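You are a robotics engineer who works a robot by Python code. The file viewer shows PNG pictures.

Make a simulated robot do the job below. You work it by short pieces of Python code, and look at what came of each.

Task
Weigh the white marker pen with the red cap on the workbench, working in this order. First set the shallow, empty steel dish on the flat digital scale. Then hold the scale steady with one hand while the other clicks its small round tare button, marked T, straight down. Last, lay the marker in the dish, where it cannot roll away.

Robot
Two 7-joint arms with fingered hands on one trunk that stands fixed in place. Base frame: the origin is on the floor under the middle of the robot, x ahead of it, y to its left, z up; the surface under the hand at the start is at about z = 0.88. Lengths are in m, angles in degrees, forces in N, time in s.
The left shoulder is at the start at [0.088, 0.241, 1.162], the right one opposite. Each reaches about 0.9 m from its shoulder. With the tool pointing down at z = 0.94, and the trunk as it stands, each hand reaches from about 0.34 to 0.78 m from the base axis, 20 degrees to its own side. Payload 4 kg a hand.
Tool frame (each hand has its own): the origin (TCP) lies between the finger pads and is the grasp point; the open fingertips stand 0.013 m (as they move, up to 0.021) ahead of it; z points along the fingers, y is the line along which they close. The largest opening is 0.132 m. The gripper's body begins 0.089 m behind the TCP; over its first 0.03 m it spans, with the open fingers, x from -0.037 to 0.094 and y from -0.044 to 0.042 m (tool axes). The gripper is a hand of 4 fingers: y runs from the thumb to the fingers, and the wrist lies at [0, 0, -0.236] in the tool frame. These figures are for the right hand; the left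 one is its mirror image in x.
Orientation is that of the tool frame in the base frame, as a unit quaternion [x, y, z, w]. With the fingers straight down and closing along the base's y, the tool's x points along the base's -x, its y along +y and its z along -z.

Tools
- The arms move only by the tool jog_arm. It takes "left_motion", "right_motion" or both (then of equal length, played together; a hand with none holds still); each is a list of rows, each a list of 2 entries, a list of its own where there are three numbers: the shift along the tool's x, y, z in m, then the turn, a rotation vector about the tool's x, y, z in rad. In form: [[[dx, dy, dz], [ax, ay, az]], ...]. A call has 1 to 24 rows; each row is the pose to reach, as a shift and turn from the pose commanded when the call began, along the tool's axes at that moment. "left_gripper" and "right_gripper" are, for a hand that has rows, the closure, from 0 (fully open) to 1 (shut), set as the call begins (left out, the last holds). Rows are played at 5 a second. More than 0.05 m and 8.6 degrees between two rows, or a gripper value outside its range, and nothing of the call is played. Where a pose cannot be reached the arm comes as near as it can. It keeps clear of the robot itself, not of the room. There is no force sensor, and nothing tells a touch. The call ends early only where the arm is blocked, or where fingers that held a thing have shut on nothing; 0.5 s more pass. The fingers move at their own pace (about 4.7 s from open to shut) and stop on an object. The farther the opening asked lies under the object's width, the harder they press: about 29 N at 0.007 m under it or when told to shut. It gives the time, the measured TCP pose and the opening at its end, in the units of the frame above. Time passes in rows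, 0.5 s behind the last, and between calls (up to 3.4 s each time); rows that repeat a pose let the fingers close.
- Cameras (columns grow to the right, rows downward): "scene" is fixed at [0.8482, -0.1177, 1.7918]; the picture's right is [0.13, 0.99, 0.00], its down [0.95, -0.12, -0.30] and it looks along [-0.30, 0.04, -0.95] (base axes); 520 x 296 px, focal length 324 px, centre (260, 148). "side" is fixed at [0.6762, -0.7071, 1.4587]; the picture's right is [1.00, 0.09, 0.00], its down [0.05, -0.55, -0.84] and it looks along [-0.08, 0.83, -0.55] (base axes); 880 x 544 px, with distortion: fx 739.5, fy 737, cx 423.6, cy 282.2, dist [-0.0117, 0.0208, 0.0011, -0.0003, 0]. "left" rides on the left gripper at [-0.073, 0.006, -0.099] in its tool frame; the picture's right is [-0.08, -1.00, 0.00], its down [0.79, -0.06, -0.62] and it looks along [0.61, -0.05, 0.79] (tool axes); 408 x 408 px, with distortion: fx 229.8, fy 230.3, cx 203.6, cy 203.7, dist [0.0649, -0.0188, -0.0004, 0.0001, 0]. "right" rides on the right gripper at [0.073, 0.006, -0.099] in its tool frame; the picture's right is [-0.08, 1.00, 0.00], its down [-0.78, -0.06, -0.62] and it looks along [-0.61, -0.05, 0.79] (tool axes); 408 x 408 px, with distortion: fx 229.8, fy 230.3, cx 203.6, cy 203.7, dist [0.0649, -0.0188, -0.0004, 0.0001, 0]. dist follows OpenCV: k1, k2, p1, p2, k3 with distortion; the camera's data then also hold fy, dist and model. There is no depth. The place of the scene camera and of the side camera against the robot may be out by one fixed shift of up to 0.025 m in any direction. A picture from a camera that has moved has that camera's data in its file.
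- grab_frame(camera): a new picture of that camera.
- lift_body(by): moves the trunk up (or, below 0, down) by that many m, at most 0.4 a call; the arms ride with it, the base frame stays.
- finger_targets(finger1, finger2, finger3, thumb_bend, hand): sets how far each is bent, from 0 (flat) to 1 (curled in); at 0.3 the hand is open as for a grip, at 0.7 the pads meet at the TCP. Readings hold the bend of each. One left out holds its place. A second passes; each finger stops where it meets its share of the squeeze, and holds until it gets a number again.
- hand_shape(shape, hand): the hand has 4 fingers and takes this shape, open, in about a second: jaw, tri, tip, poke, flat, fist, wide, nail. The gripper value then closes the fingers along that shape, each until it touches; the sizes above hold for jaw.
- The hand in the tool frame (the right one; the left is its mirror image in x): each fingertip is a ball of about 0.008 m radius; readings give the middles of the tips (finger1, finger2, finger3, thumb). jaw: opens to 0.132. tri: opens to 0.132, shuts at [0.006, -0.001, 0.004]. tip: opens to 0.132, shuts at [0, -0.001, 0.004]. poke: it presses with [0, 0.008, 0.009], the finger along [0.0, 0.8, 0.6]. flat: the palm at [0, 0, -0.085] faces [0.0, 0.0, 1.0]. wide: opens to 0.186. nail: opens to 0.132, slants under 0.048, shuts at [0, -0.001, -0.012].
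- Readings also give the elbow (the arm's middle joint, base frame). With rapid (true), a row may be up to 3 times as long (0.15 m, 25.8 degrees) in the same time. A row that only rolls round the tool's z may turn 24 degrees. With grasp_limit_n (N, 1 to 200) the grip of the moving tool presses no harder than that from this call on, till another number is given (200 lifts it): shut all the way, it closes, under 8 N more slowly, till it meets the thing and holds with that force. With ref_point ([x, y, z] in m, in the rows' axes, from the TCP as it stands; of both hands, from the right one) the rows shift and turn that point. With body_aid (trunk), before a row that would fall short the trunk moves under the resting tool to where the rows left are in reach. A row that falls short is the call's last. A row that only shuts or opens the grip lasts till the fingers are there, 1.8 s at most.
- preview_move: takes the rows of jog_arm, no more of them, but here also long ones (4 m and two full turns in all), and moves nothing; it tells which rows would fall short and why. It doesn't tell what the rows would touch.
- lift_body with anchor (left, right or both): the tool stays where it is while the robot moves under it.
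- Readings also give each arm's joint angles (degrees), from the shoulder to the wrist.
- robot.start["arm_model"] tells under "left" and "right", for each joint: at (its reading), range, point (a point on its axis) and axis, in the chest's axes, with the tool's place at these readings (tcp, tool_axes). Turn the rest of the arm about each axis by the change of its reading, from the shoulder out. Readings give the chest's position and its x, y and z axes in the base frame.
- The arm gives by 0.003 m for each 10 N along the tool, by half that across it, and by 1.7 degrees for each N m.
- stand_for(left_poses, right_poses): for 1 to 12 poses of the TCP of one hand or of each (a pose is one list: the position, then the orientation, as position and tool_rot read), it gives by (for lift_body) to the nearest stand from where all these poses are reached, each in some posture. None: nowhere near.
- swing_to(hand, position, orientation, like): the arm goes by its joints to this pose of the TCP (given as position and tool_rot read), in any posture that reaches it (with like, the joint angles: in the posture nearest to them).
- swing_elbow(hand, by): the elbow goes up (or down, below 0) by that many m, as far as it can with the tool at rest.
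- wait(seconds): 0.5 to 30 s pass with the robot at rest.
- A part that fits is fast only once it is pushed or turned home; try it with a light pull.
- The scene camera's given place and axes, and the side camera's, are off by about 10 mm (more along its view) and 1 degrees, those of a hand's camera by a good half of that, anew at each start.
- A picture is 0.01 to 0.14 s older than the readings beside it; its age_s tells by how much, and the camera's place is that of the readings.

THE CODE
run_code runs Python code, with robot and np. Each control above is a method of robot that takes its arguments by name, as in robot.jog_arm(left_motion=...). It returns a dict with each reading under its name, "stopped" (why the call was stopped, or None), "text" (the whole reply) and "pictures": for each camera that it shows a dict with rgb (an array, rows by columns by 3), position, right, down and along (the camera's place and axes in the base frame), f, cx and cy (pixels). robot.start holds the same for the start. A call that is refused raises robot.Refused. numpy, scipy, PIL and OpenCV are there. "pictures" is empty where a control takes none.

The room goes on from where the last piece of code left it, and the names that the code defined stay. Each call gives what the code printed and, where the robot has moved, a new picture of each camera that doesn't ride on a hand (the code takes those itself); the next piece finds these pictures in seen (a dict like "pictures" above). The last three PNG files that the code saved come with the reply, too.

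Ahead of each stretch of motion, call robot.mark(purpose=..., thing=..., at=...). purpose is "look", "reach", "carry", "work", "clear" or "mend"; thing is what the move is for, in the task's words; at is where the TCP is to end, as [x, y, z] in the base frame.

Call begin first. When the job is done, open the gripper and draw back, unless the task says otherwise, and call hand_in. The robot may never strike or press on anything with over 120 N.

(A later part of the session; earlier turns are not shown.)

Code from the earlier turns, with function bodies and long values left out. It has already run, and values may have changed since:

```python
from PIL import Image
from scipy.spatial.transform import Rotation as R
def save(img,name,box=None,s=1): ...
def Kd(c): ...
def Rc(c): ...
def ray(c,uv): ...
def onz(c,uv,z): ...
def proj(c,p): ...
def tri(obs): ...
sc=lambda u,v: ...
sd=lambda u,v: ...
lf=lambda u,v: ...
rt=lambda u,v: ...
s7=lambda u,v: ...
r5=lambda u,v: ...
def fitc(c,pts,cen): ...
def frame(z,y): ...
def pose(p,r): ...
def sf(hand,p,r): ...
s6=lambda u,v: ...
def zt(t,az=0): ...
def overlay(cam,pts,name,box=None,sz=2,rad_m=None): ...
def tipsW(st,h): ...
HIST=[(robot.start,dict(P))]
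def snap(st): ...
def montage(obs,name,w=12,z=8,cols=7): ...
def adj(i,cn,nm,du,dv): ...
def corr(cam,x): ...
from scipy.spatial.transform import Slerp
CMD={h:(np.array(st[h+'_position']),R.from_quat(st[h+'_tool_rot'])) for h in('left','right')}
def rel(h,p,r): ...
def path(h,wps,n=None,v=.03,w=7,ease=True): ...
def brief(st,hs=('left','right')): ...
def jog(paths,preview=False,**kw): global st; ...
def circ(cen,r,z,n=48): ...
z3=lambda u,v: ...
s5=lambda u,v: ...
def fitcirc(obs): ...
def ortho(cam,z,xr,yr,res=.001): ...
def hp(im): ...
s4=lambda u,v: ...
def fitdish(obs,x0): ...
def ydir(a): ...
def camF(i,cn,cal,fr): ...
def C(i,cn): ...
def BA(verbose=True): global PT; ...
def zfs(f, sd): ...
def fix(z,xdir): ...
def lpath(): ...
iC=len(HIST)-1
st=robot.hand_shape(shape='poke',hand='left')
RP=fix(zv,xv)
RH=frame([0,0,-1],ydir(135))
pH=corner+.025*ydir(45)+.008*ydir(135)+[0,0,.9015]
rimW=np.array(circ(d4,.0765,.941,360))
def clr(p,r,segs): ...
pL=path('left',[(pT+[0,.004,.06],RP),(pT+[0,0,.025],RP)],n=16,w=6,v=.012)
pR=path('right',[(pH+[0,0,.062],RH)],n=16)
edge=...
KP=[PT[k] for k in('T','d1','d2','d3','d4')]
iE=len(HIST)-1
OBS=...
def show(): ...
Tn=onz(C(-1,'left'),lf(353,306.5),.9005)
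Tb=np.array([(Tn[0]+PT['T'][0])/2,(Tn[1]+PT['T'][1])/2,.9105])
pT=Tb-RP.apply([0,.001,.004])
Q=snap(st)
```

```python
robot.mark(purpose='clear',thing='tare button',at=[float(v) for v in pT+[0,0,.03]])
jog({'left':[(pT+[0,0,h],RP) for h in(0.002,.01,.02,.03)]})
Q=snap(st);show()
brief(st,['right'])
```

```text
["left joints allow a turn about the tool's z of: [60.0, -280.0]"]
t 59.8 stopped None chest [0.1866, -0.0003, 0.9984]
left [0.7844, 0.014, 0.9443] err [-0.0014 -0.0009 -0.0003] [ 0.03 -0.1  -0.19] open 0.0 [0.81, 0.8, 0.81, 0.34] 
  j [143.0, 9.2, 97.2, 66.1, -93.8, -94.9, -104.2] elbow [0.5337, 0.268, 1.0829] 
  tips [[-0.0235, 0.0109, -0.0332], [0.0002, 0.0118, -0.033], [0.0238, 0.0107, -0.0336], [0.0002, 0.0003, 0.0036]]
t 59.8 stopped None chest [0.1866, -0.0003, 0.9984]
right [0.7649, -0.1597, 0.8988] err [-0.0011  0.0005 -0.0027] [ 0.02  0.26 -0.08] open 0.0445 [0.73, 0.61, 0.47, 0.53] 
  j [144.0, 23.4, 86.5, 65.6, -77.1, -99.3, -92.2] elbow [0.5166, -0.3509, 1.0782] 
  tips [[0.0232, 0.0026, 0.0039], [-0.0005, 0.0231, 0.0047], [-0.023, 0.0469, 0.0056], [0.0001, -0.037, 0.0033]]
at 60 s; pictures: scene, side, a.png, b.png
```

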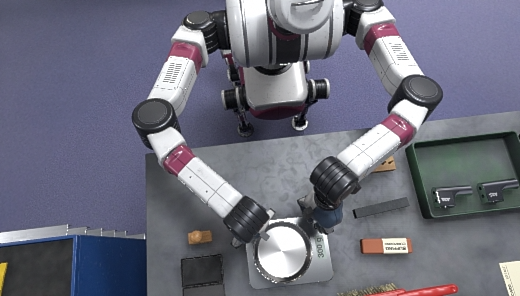

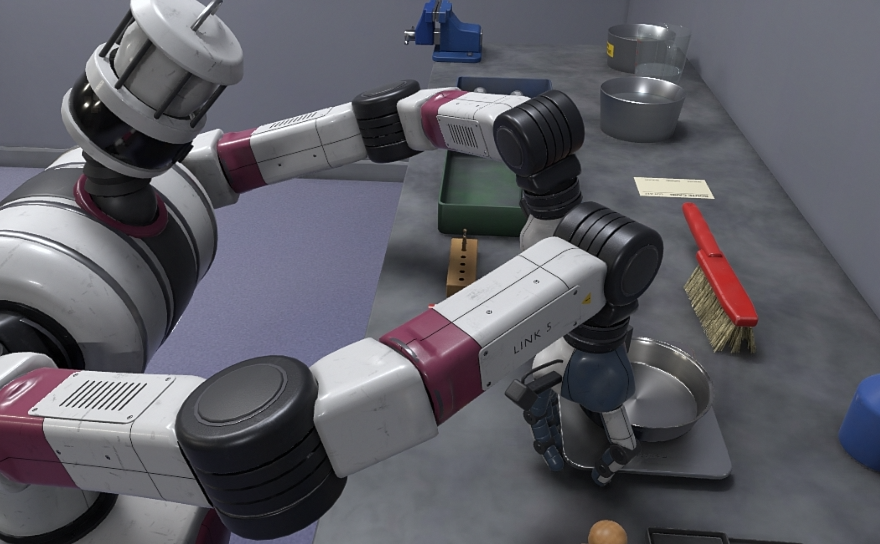

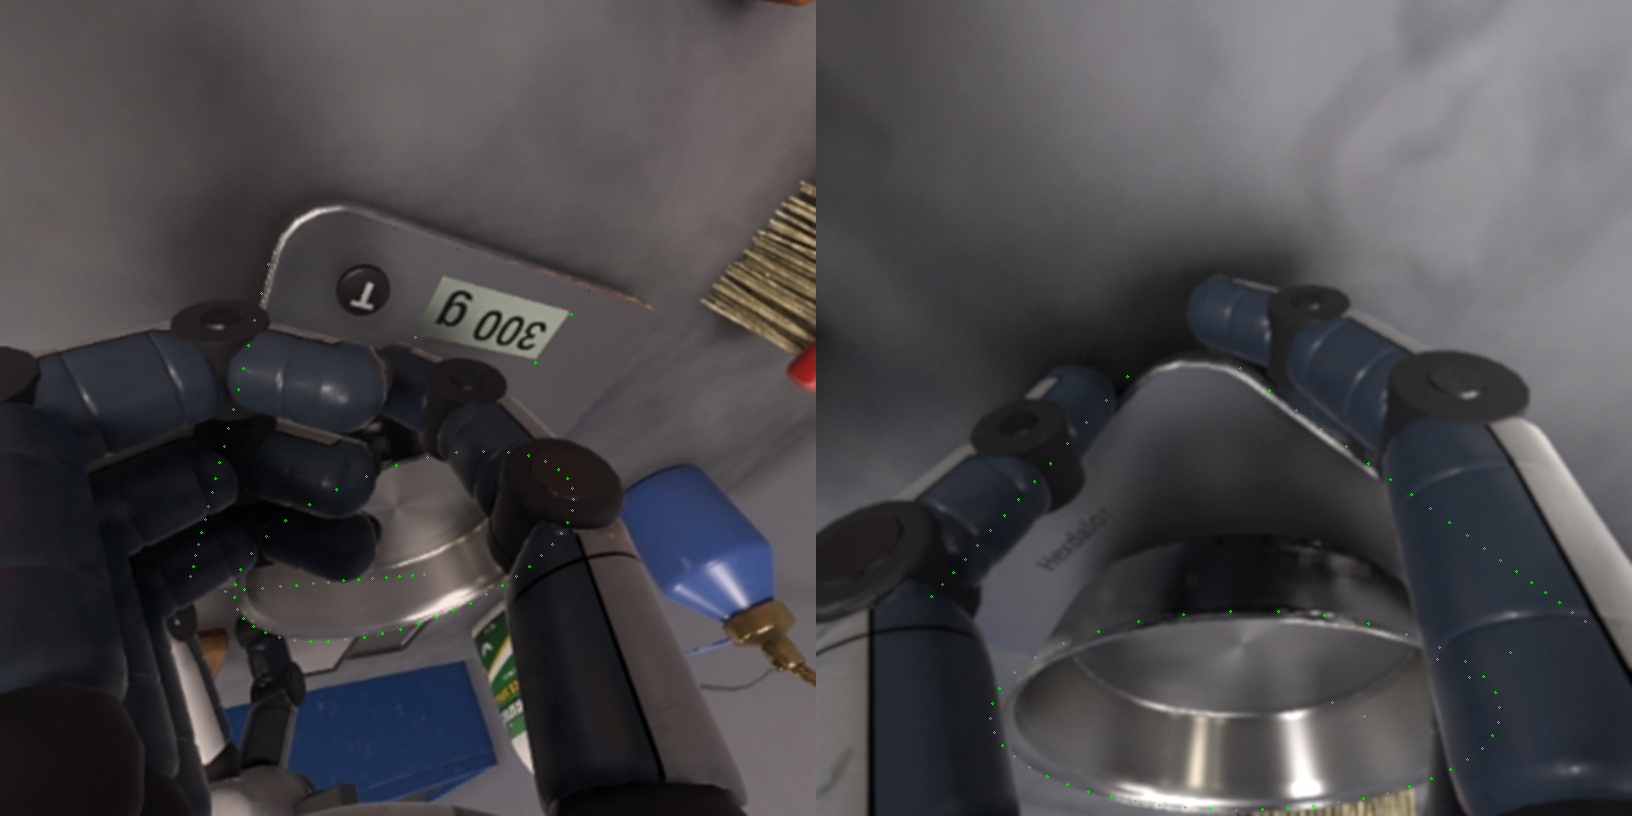

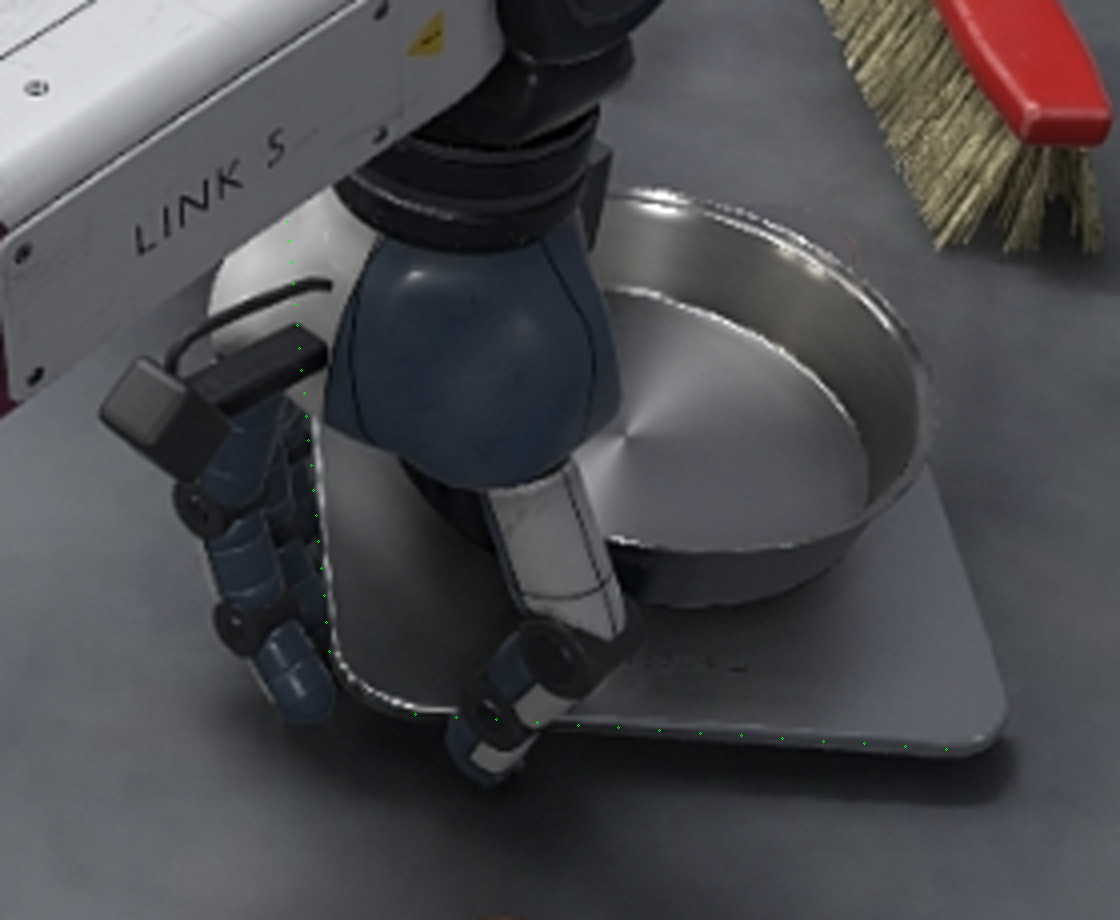

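```python
st=robot.wait(seconds=1.0);brief(st,['right'])
Q=snap(st)
def br(im,g=.55): return (255*(im/255.)**g).astype(np.uint8)
ims=[]
for i in(-4,-3,-1):
    cm=dict(C(i,'left'));cm['rgb']=br(cm['rgb'])
    ims.append(overlay(cm,[tipsW(HIST[i][0],'left')[3]],None,(150,125,290,225),7,rad_m=.008))
Image.fromarray(np.vstack(ims[1:])).save('a.png')
# pose of the scale's marks in the tool frame during the press
sp=HIST[-3][0];Rt=R.from_quat(sp['left_tool_rot'])
for nm,uv in[('d1',lf(478,334)),('d2',lf(613,361)),('d3',lf(571,411))]:
    p=onz(C(-3,'left'),uv,.9);print(nm,p,p-PT[nm])
print(tipsW(sp,'left')[3])
save(br(HIST[2][1]['side']['rgb']),'b.png',(325,370,375,415),20)
save(br(HIST[0][1]['side']['rgb']),'c.png',(320,240,385,305),14)
```

```text
t 60.8 stopped None chest [0.1866, -0.0003, 0.9984]
right [0.7649, -0.1597, 0.8988] err [-0.0011  0.0005 -0.0027] [ 0.02  0.26 -0.08] open 0.0445 [0.73, 0.61, 0.47, 0.53] 
  j [144.0, 23.4, 86.5, 65.6, -77.1, -99.3, -92.2] elbow [0.5166, -0.3509, 1.0782] 
  tips [[0.0232, 0.0026, 0.0039], [-0.0005, 0.0231, 0.0047], [-0.0229, 0.0468, 0.0049], [0.0001, -0.037, 0.0033]]
d1 [0.8092 0.0275 0.9   ] [-0.0018  0.0011 -0.0001]
d2 [0.8673 0.028  0.9   ] [-0.0041  0.0017 -0.0004]
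d3 [0.8676 0.0036 0.9   ] [-0.004   0.0019 -0.0005]
[0.7865 0.0135 0.9118]
at 61 s; pictures: scene, side, a.png, b.png, c.png
```

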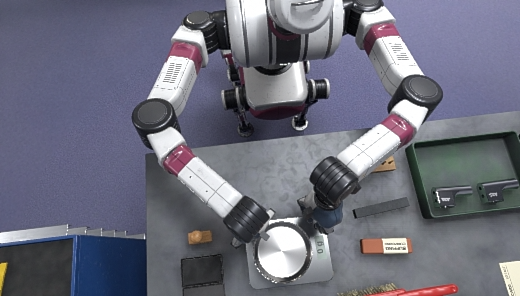

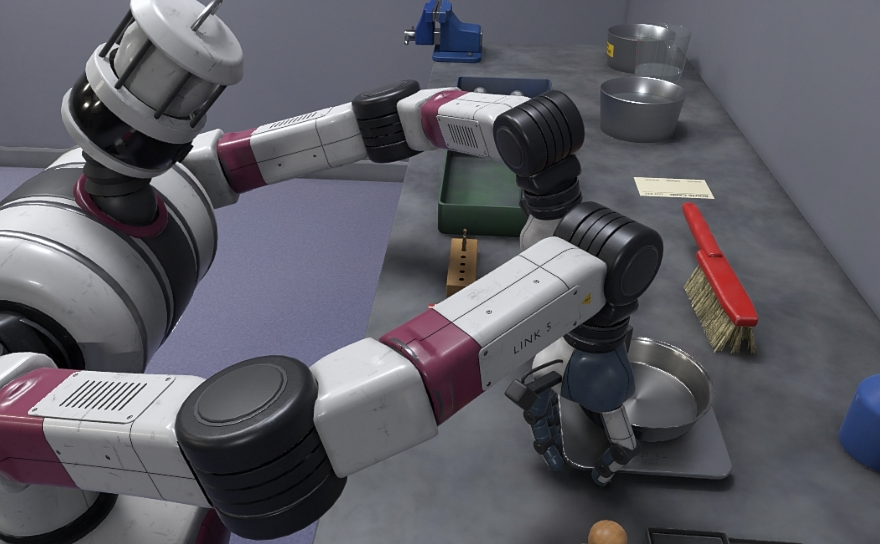

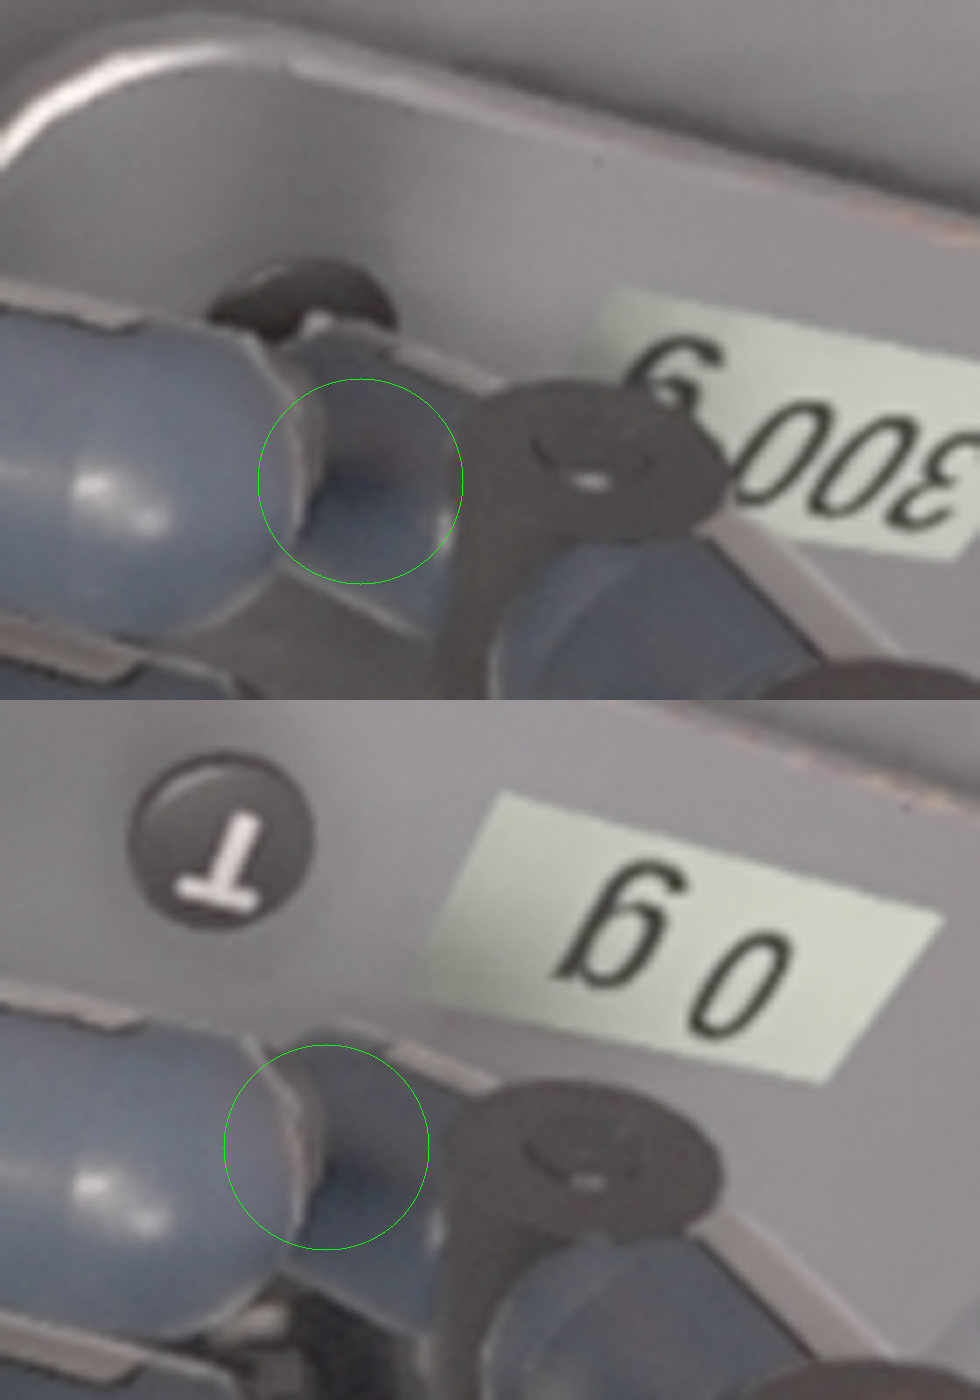

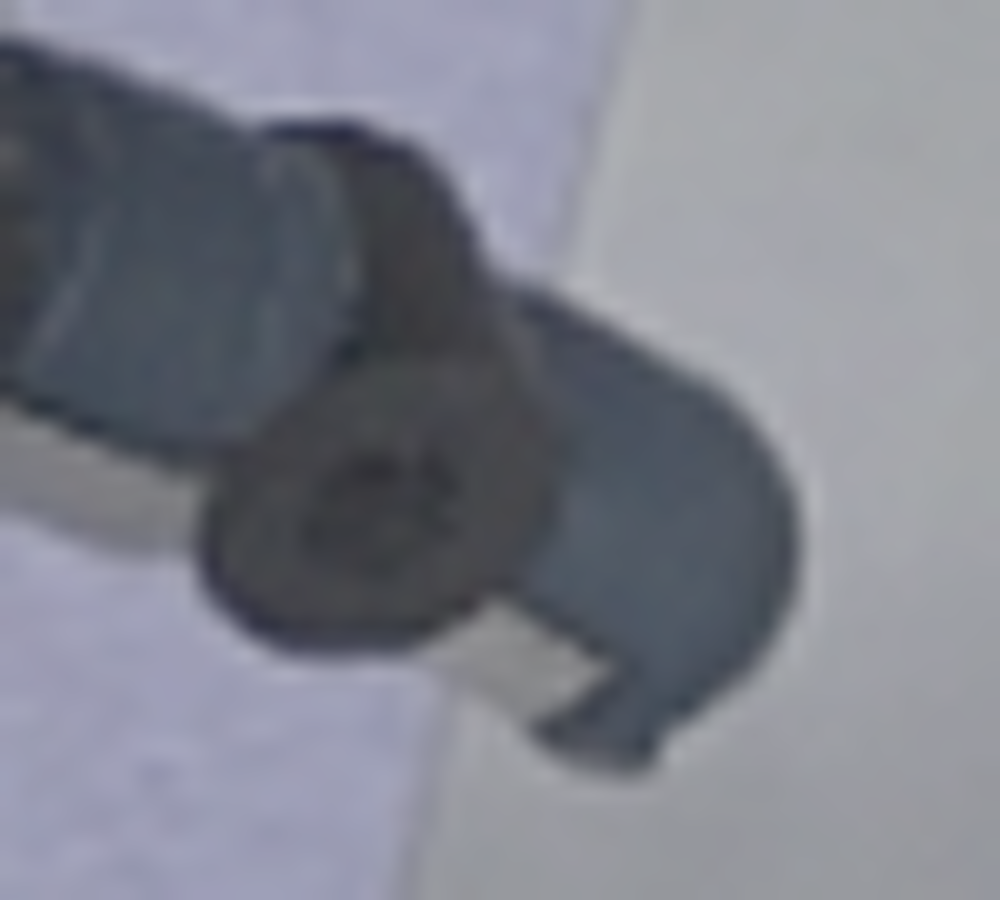

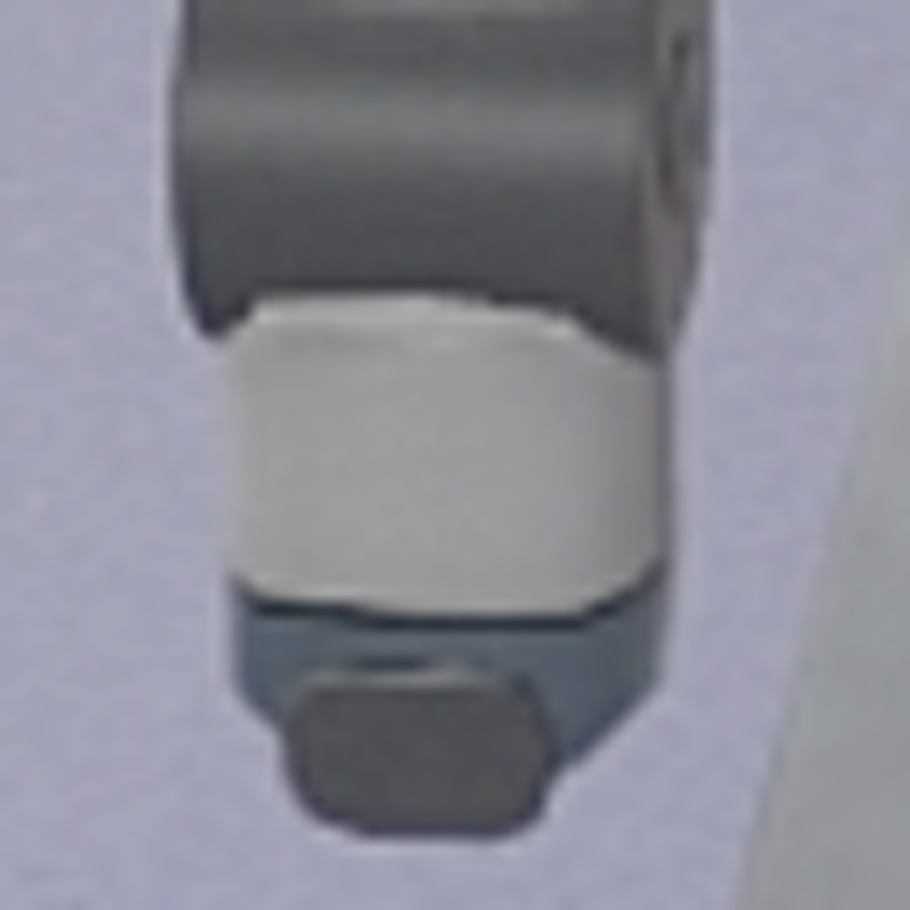

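```python
restR=np.array([.62,-.28,1.0]);RrestR=frame(zfs(10,8),ydir(110))
robot.mark(purpose='clear',thing='digital scale',at=[float(v) for v in restR])
p0=CMD['right'][0]
jog({'right':[(p0,RH),(p0+[-.001,-.001,0],RH),(p0+[-.005,-.004,.002],RH),(p0+[-.013,-.009,.01],RH),(p0+[-.025,-.015,.025],RH),(p0+[-.038,-.022,.04],RH)]},right_gripper=0.42)
st=robot.hand_shape(shape='jaw',hand='left');brief(st,['left'])
RM=frame([0,0,-1],ydir(-90));gm=np.array([.668,.0903,.897])
RD=frame(zt(25,-27),ydir(-27));pd=np.array([.8405,-.087,.935])-RD.apply([0,0,.006])
pL=path('left',[(CMD['left'][0]+[-.03,.015,.025],Slerp([0,1],R.concatenate([RP,RM]))(.25)),(gm+[0,0,.05],RM)],n=16)
pR=path('right',[(restR,RrestR)],n=12);pR+=[pR[-1]]*4
jog({'left':pL,'right':pR},preview=True)
jog({'left':[pL[-1],(gm,RM),(gm+[0,0,.06],RM),(pd+[0,0,.04],RD),(pd,RD)]},preview=True)
```

```text
["right joints allow a turn about the tool's z of: [270.0, -80.0]"]
t 63.8 stopped None chest [0.1871, -0.0, 0.9982]
right [0.7286, -0.1807, 0.9409] err [ 0.0006  0.0015 -0.0006] [ 0.06  0.15 -0.08] open 0.1092 [0.37, 0.37, 0.37, 0.37] 
  j [148.9, 29.5, 87.1, 74.8, -73.6, -102.3, -88.3] elbow [0.4957, -0.3815, 1.1025] 
  tips [[0.023, 0.0626, 0.0052], [0.0006, 0.0616, 0.0052], [-0.0227, 0.062, 0.006], [-0.0001, -0.0631, 0.0038]]
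t 64.7 stopped None chest [0.1868, -0.0001, 0.9983]
left [0.7854, 0.0162, 0.9455] err [-0.0004  0.0013  0.0009] [ 0.03 -0.1  -0.19] open 0.1305 [0.32, 0.33, 0.32, 0.31] 
  j [142.9, 9.2, 97.2, 66.1, -93.8, -94.8, -104.2] elbow [0.5337, 0.268, 1.0829] 
  tips [[-0.0229, 0.069, 0.006], [0.0, 0.0682, 0.006], [0.0232, 0.0696, 0.0063], [0.0004, -0.0736, 0.0049]]
16 rows every row is in reach
left fingertips at the last pose, as now bent (base frame): [[0.644, 0.02, 0.941], [0.667, 0.021, 0.941], [0.69, 0.02, 0.941], [0.667, 0.163, 0.942]]
right fingertips at the last pose, as now bent (base frame): [[0.577, -0.228, 0.994], [0.598, -0.221, 0.999], [0.62, -0.213, 1.002], [0.642, -0.337, 0.991]]
5 rows every row is in reach
left fingertips at the last pose, as now bent (base frame): [[0.885, -0.137, 0.964], [0.895, -0.116, 0.964], [0.906, -0.096, 0.964], [0.78, -0.057, 0.905]]
at 65 s; pictures: scene, side
```

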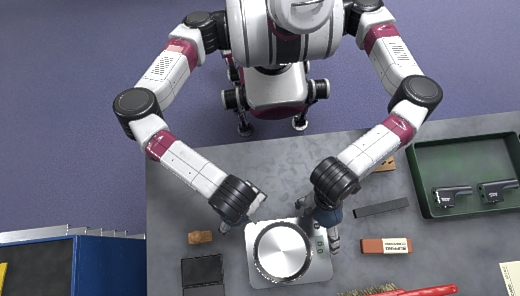

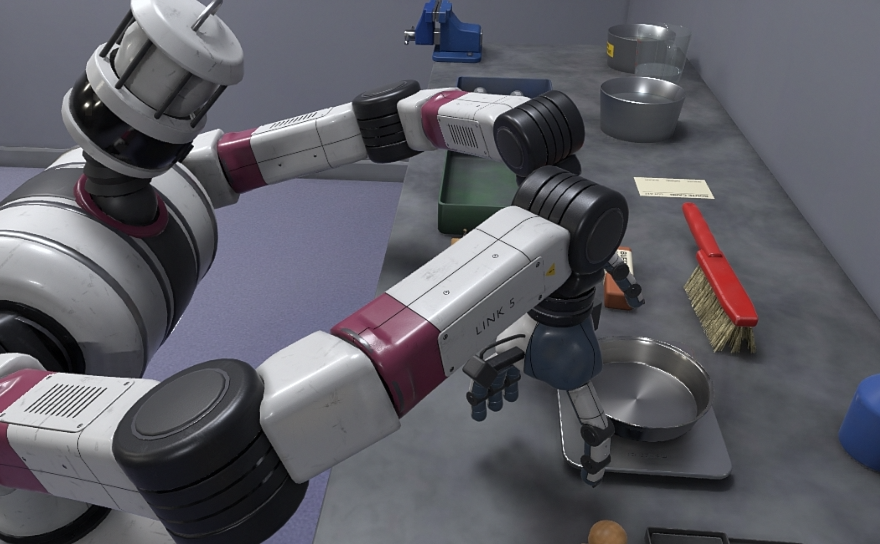

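```python
restR=np.array([.575,-.28,1.0])
pR=path('right',[(restR,RrestR)],n=14);pR+=[pR[-1]]*2
robot.mark(purpose='reach',thing='white marker pen with the red cap',at=[float(v) for v in gm])
jog({'left':pL,'right':pR},left_gripper=0.72,grasp_limit_n=10)
Q=snap(st)
mk=[PT['tail']+(PT['cap']-PT['tail'])*t for t in np.linspace(0,1,9)]
overlay(C(-1,'left'),mk+list(tipsW(st,'left')),'a.png',None,3)
overlay(C(-1,'side'),list(rimW[::8])+mk+list(tipsW(st,'left')),'b.png',(400,230,760,490),3)
```

```text
["left joints allow a turn about the tool's z of: [150.0, -210.0]", "right joints allow a turn about the tool's z of: [230.0, -120.0]"]
t 68.4 stopped None chest [0.1877, -0.0004, 0.9993]
left [0.6659, 0.0908, 0.9473] err [-0.0021  0.0005  0.0003] [ 0.11 -0.11 -0.23] open 0.0361 [0.59, 0.59, 0.59, 0.59] 
  j [149.9, 24.2, 91.0, 85.8, -70.1, -101.5, -26.4] elbow [0.5027, 0.3545, 1.1132] 
  tips [[-0.0227, 0.0263, 0.0049], [-0.0001, 0.0257, 0.0059], [0.0231, 0.0269, 0.0056], [-0.0001, -0.0285, 0.0042]]
right [0.5745, -0.2794, 0.999] err [-0.0005  0.0006 -0.001 ] [-0.05  0.04 -0.14] open 0.1092 [0.37, 0.37, 0.37, 0.37] 
  j [160.2, 63.2, 94.5, 113.1, -65.3, -102.1, -54.9] elbow [0.3563, -0.5327, 1.0848] 
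  tips [[0.023, 0.0626, 0.0052], [0.0006, 0.0616, 0.0052], [-0.0227, 0.062, 0.006], [-0.0001, -0.0631, 0.0038]]
at 68 s; pictures: scene, side, a.png, b.png
```

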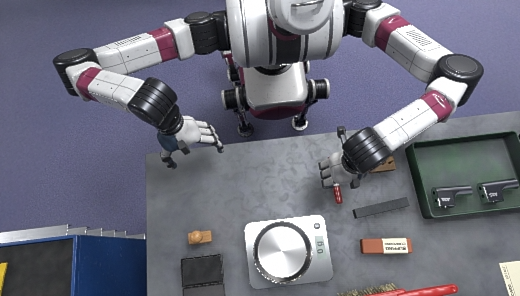

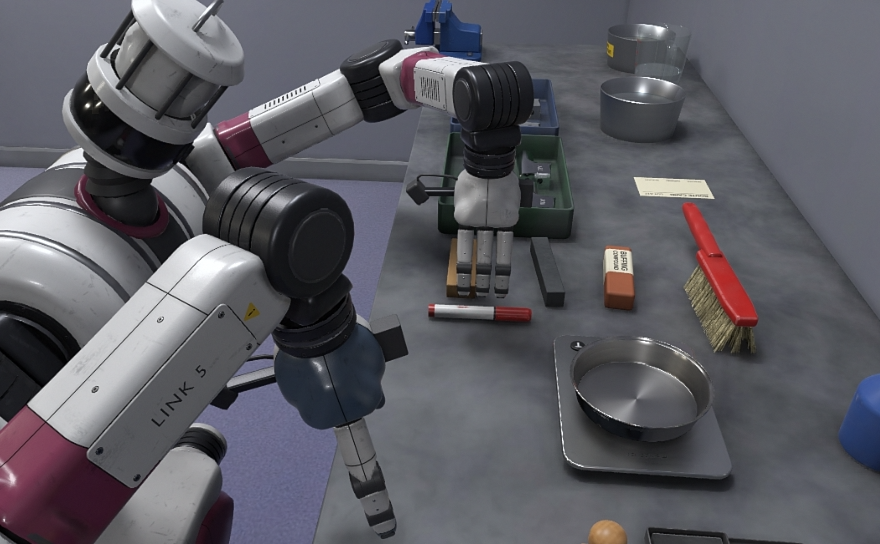

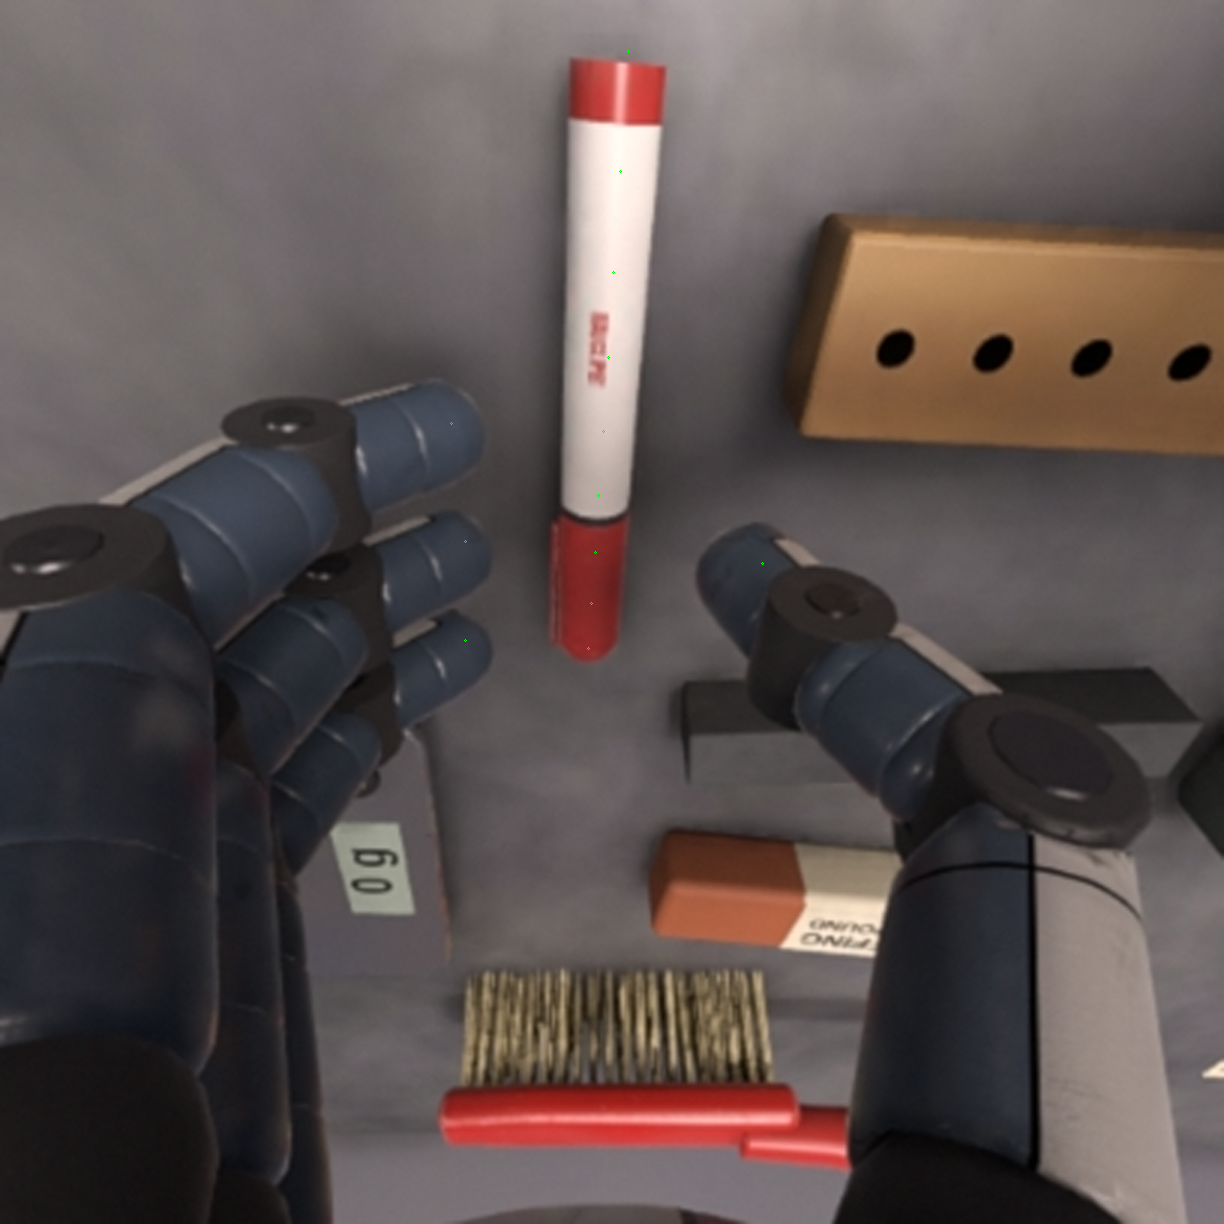

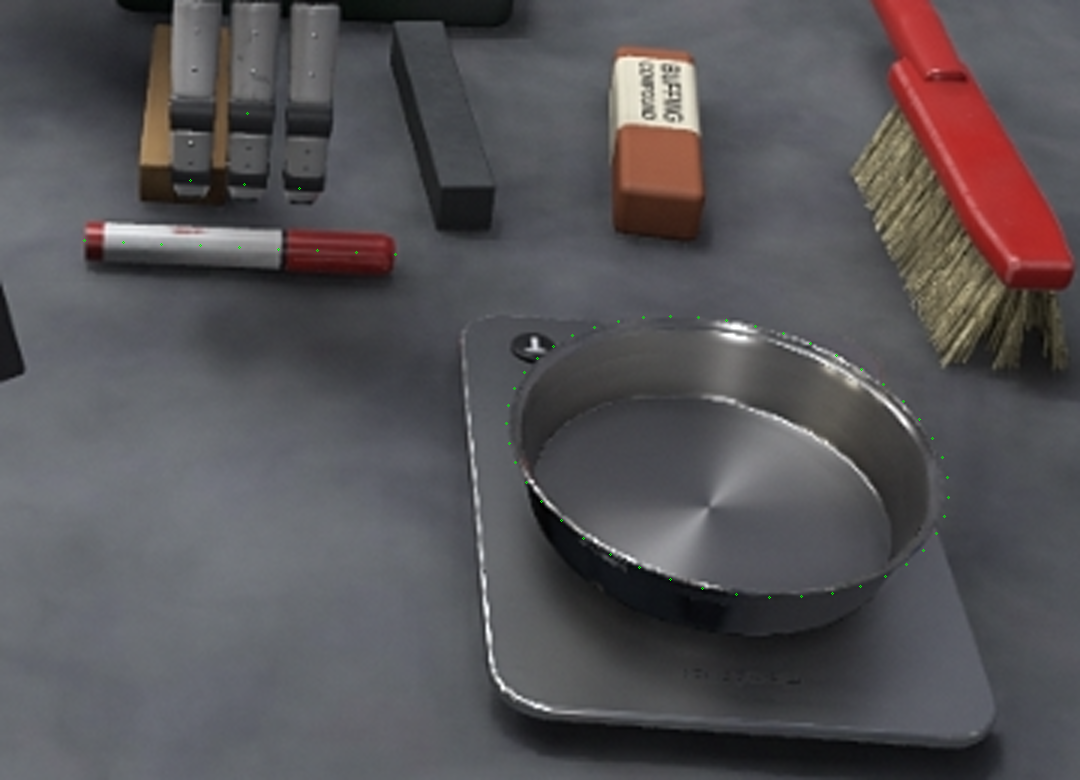

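```python
iM=len(HIST)-1
s3=lambda u,v:(400+(u+.5)/3-.5,230+(v+.5)/3-.5)
Lc,Dc=C(-1,'left'),C(-1,'side')
print('block',tri([(Lc,z3(802,434)),(Dc,(475.3,285))]),tri([(Lc,z3(850,232)),(Dc,s3(140,165))]))
print('tail',tri([(Lc,z3(618,62)),(Dc,s3(85,240.5))]))
print('ring',tri([(Lc,z3(595,509)),(Dc,s3(283,249))]))
for p in[(571,59),(665,67),(562,500),(630,503),(559,640),(618,640),(589,660)]: print(p,onz(Lc,z3(*p),.8905))
print(onz(Dc,s3(85,240.5),.8905),onz(Dc,s3(396,254),.891))
print('dish',onz(Dc,s3(711,508),.9123),PT['dish4'])
```

```text
block (array([0.658 , 0.1335, 0.905 ]), [array([0.2, 0.8]), array([-0.3,  0.2])]) (array([0.619 , 0.1326, 0.9042]), [array([ 0. , -0.3]), array([ 0.1, -0. ])])
tail (array([0.5979, 0.0888, 0.8914]), [array([-0. , -1.5]), array([ 0.4, -0. ])])
ring (array([0.6853, 0.0893, 0.8923]), [array([-0.2, -0.7]), array([ 0.4, -0.3])])
(571, 59) [0.5987 0.0807 0.8905]
(665, 67) [0.5986 0.0972 0.8905]
(562, 500) [0.6848 0.0809 0.8905]
(630, 503) [0.6846 0.0984 0.8905]
(559, 640) [0.7323 0.0811 0.8905]
(618, 640) [0.7312 0.0988 0.8905]
(589, 660) [0.7398 0.0905 0.8905]
[0.5972 0.09   0.8905] [0.7345 0.0911 0.891 ]
dish [ 0.8398 -0.0897  0.9123] [ 0.8397 -0.0881  0.9123]
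at 68 s; pictures: none, as the robot has not moved
```

```python
gm=np.array([.6755,.0885,.8985])
robot.mark(purpose='reach',thing='white marker pen with the red cap',at=[float(v) for v in gm])
jog({'left':path('left',[(gm+[0,0,.022],RM),(gm,RM)],n=6)},left_gripper=0.76)
jog({'left':[CMD['left']]},left_gripper=1.0,grasp_limit_n=10)
Q=snap(st);a=Q['left']['rgb']
if st['stopped'] is None and .011<st['left_opening']<.024:
    robot.mark(purpose='carry',thing='white marker pen with the red cap',at=[float(v) for v in pd])
    jog({'left':[(gm+d,RM) for d in np.array([[0,0,.006],[0,0,.015],[0,0,.027],[.003,-.003,.04],[.007,-.007,.05]])]})
    Q=snap(st)
save(np.hstack([a,Q['left']['rgb']]),'a.png',None,2)
save(Q['side']['rgb'],'b.png',(400,220,600,350),6)
```

```text
["left joints allow a turn about the tool's z of: [140.0, -210.0]"]
t 70.0 stopped None chest [0.1863, 0.0006, 0.9997]
left [0.6753, 0.0874, 0.8979] err [-0.0002 -0.0011 -0.0006] [ 0.11  0.   -0.34] open 0.0323 [0.6, 0.61, 0.61, 0.6] 
  j [145.1, 24.6, 89.0, 88.0, -73.9, -97.0, -26.0] elbow [0.5108, 0.3551, 1.087] 
  tips [[-0.023, 0.0244, 0.0043], [-0.0002, 0.0233, 0.0048], [0.0237, 0.0243, 0.0053], [-0.0001, -0.026, 0.0032]]
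["left joints allow a turn about the tool's z of: [140.0, -210.0]"]
t 71.9 stopped None chest [0.1863, 0.0006, 0.9997]
left [0.6753, 0.0874, 0.8984] err [-0.0002 -0.0011 -0.0001] [ 0.11  0.   -0.34] open 0.0123 [0.68, 0.68, 0.67, 0.65] 
  j [145.1, 24.6, 89.0, 87.9, -73.9, -97.1, -26.0] elbow [0.5108, 0.3551, 1.087] 
  tips [[-0.0227, 0.0122, 0.0049], [0.0004, 0.0106, 0.0053], [0.0221, 0.0119, 0.0051], [0.0002, -0.0182, 0.0034]]
["left joints allow a turn about the tool's z of: [140.0, -210.0]"]
t 73.4 stopped None chest [0.1874, 0.0003, 0.9993]
left [0.6806, 0.0826, 0.9507] err [-0.0019  0.0011  0.0022] [ 0.    0.   -0.34] open 0.0126 [0.68, 0.69, 0.68, 0.65] 
  j [149.3, 21.7, 90.9, 81.1, -70.9, -101.9, -28.8] elbow [0.5094, 0.3402, 1.1109] 
  tips [[-0.0226, 0.0106, 0.0052], [0.0004, 0.0106, 0.0053], [0.0221, 0.0119, 0.0051], [0.0002, -0.0182, 0.0034]]
at 73 s; pictures: scene, side, a.png, b.png
```

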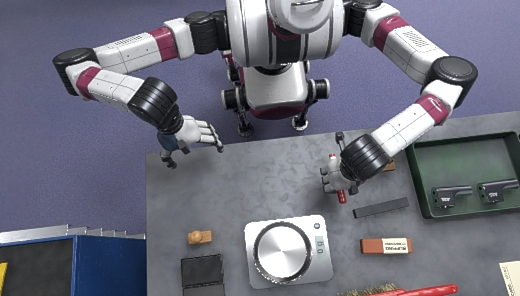

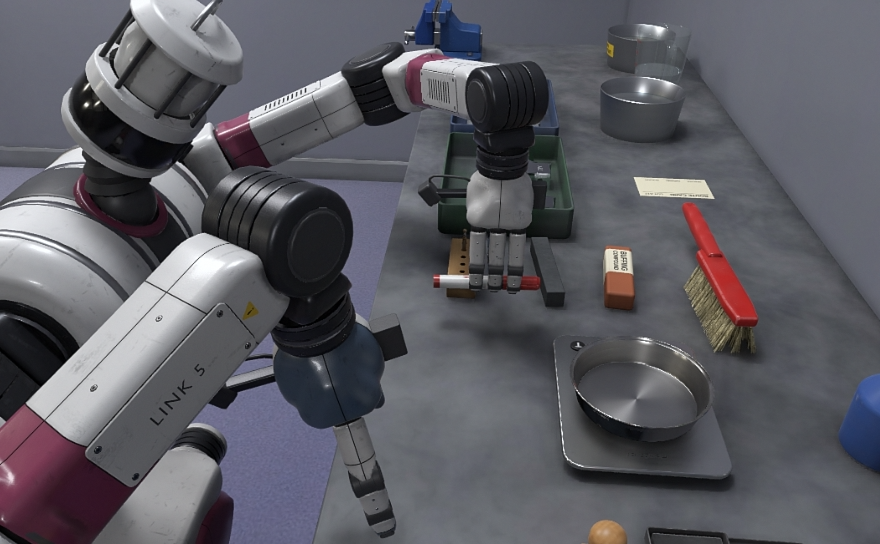

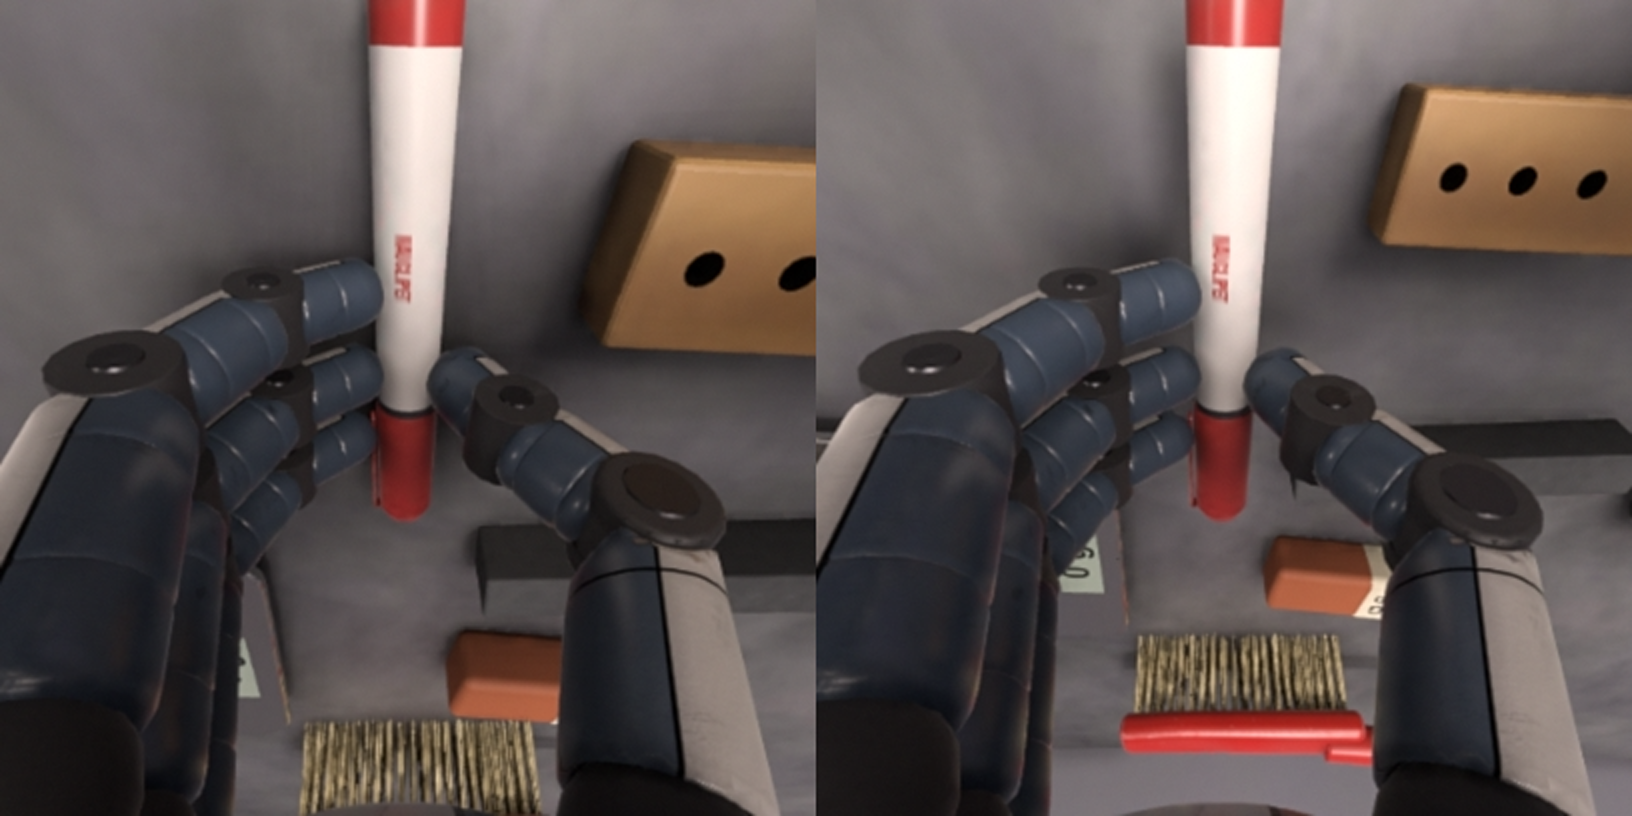

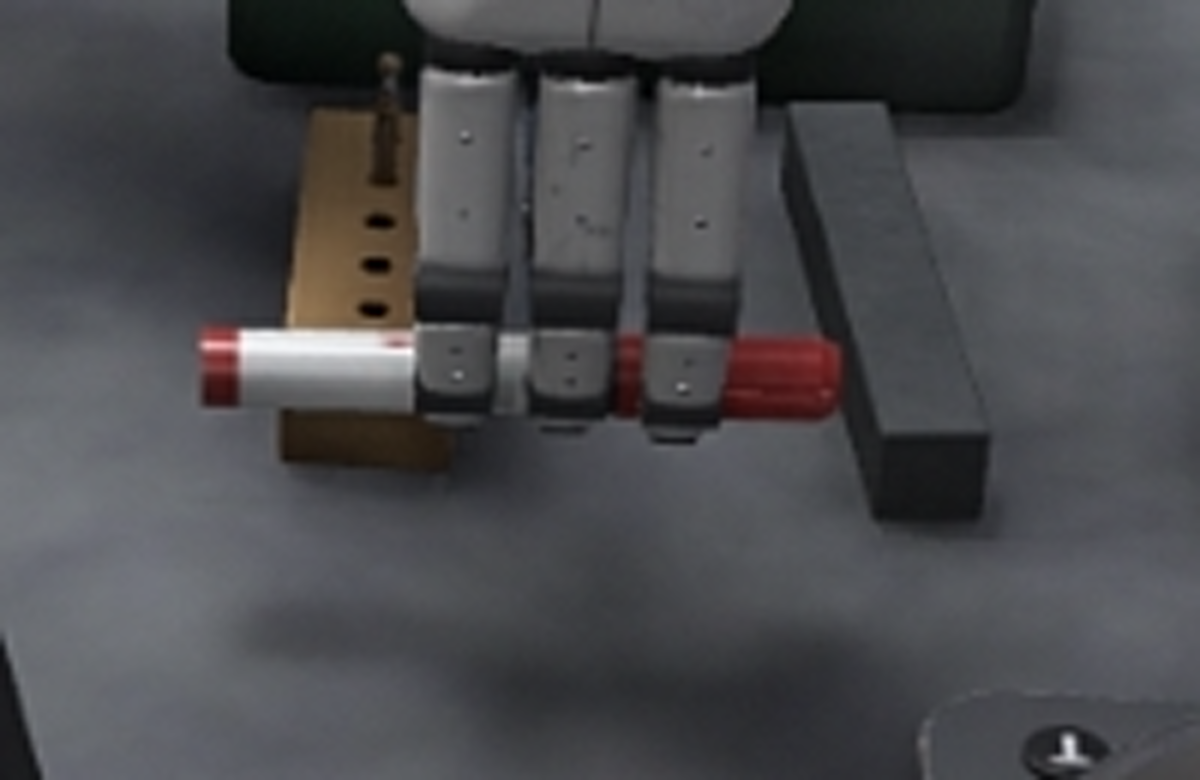

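```python
def ontool(i,cn,h,uv,xt):
    sx=HIST[i][0];Rt=R.from_quat(sx[h+'_tool_rot']);o,v=ray(C(i,cn),uv)
    o=Rt.inv().apply(o-sx[h+'_position']);v=Rt.inv().apply(v);return o+v*(xt-o[0])/v[0]
print('open .031',ontool(2,'side','right',s5(172,628),-.012),ontool(2,'side','right',s5(312,680),-.010),ontool(2,'right','right',z3(115,805),.012),ontool(2,'right','right',z3(362,632),.01))
print('finger',ontool(2,'side','right',s5(688,452),-.033),ontool(2,'side','right',s5(694,585),-.032))
print('now',ontool(-1,'left','left',rt(1477,490),-.012),ontool(-1,'left','left',rt(1333,398),-.01))
print('radius',np.linalg.norm(ontool(2,'side','right',s5(122,630),-.012)-ontool(2,'side','right',s5(172,628),-.012)))
Rt=R.from_quat(st['left_tool_rot'])
for p in[(199,366),(842,381)]:
    o,v=ray(C(-1,'side'),(400+(p[0]+.5)/6-.5,220+(p[1]+.5)/6-.5));o=Rt.inv().apply(o-st['left_position']);v=Rt.inv().apply(v);print(o+v*(-.003-o[1])/v[1])
sh=np.array(st['chest position'])+np.array(st['chest axes']).T@[.02,.2412,0]
sx=HIST[iC][0];print('reach at j4=36',np.linalg.norm(R.from_quat(sx['left_tool_rot']).apply([0,0,-.236])+sx['left_position']-sh))
```

```text
open .031 [-0.012  -0.0518 -0.0485] [-0.01   -0.0343 -0.0178] [ 0.012  -0.0514 -0.0463] [ 0.01   -0.0338 -0.0156]
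finger [-0.033   0.0505 -0.0462] [-0.032   0.0406 -0.0135]
now [-0.012  -0.0446 -0.0454] [-0.01   -0.0259 -0.0183]
radius 0.009776661343464738
[-0.0772 -0.003   0.0108]
[ 0.0597 -0.003   0.0062]
reach at j4=36 0.6456779589510755
at 73 s; pictures: none, as the robot has not moved
```

```python
def totool(p,sx=None):
    sx=sx or st;return R.from_quat(sx['left_tool_rot']).inv().apply(np.array(p)-sx['left_position'])
s66=lambda u,v:(400+(u+.5)/6-.5,220+(v+.5)/6-.5)
a1,e1=tri([(C(-1,'left'),rt(1234,45)),(C(-1,'side'),s66(240,367))]);a2,e2=tri([(C(-1,'left'),rt(1222,505)),(C(-1,'side'),s66(825,380))])
print(totool(a1),e1,totool(a2),e2)
A1,A2=totool(a1),totool(a2);ax=(A2-A1)/np.linalg.norm(A2-A1)
mc=A1+ax*(-.0087-A1[0])/ax[0];print(mc,ax)
RD=frame(zt(24,-27),ydir(-27));dc=np.array([.8402,-.0885,0])
pd=dc+[0,0,.934]-RD.apply(mc)
print('reach',np.linalg.norm(RD.apply([0,0,-.236])+pd+[0,0,.03]-sh))
hv=pd+[.001,0,.026]
pp=path('left',[(hv+[-.075,.08,.028],Slerp([0,1],R.concatenate([RM,RD]))(.6)),(hv+[-.008,.008,.018],RD),(hv,RD)],v=.022,w=6)
robot.mark(purpose='carry',thing='white marker pen with the red cap',at=[float(v) for v in pd])
pv=robot.preview_move(left_motion=[rel('left',*q) for q in pp])['text'];print(len(pp),pv)
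if pv.startswith('every row'):
    jog({'left':pp});Q=snap(st)
    def mkW(): return [R.from_quat(st['left_tool_rot']).apply(mc+ax*t)+st['left_position'] for t in np.linspace(-.0684,.0684,9)]
    dp=circ(dc,.0757,.9418)+circ(dc,.0636,.9123)+[dc+[0,0,.9123]]
    overlay(C(-1,'left'),dp+mkW(),'a.png',None,3)
    overlay(C(-1,'side'),dp+mkW(),'b.png',(550,290,740,460),6)
```

```text
[-0.0679  0.0001  0.0084] [array([ 0. , -1.2]), array([ 0.3, -0. ])] [ 0.0568 -0.006   0.0073] [array([-0.4, -1.1]), array([ 0.4, -0.5])]
[-0.0087 -0.0028  0.0079] [ 0.9988 -0.0491 -0.009 ]
reach 0.6523132767874056
14 every row is in reach
left fingertips at the last pose, as now bent (base frame): [[0.844, -0.107, 0.968], [0.854, -0.086, 0.968], [0.865, -0.066, 0.969], [0.83, -0.074, 0.958]]
["left joints allow a turn about the tool's z of: [190.0, -150.0]"]
t 76.5 stopped None chest [0.1872, 0.0002, 0.9996]
left [0.8424, -0.0808, 0.9685] err [-0.0021 -0.0004  0.0001] [-0.07  0.01 -0.18] open 0.0126 [0.68, 0.69, 0.68, 0.65] 
  j [147.9, -9.8, 86.2, 32.3, -79.2, -80.2, 16.1] elbow [0.5141, 0.1522, 1.1047] 
  tips [[-0.0226, 0.0106, 0.0052], [0.0004, 0.0106, 0.0053], [0.0221, 0.0119, 0.0051], [0.0002, -0.0182, 0.0034]]
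at 77 s; pictures: scene, side, a.png, b.png
```

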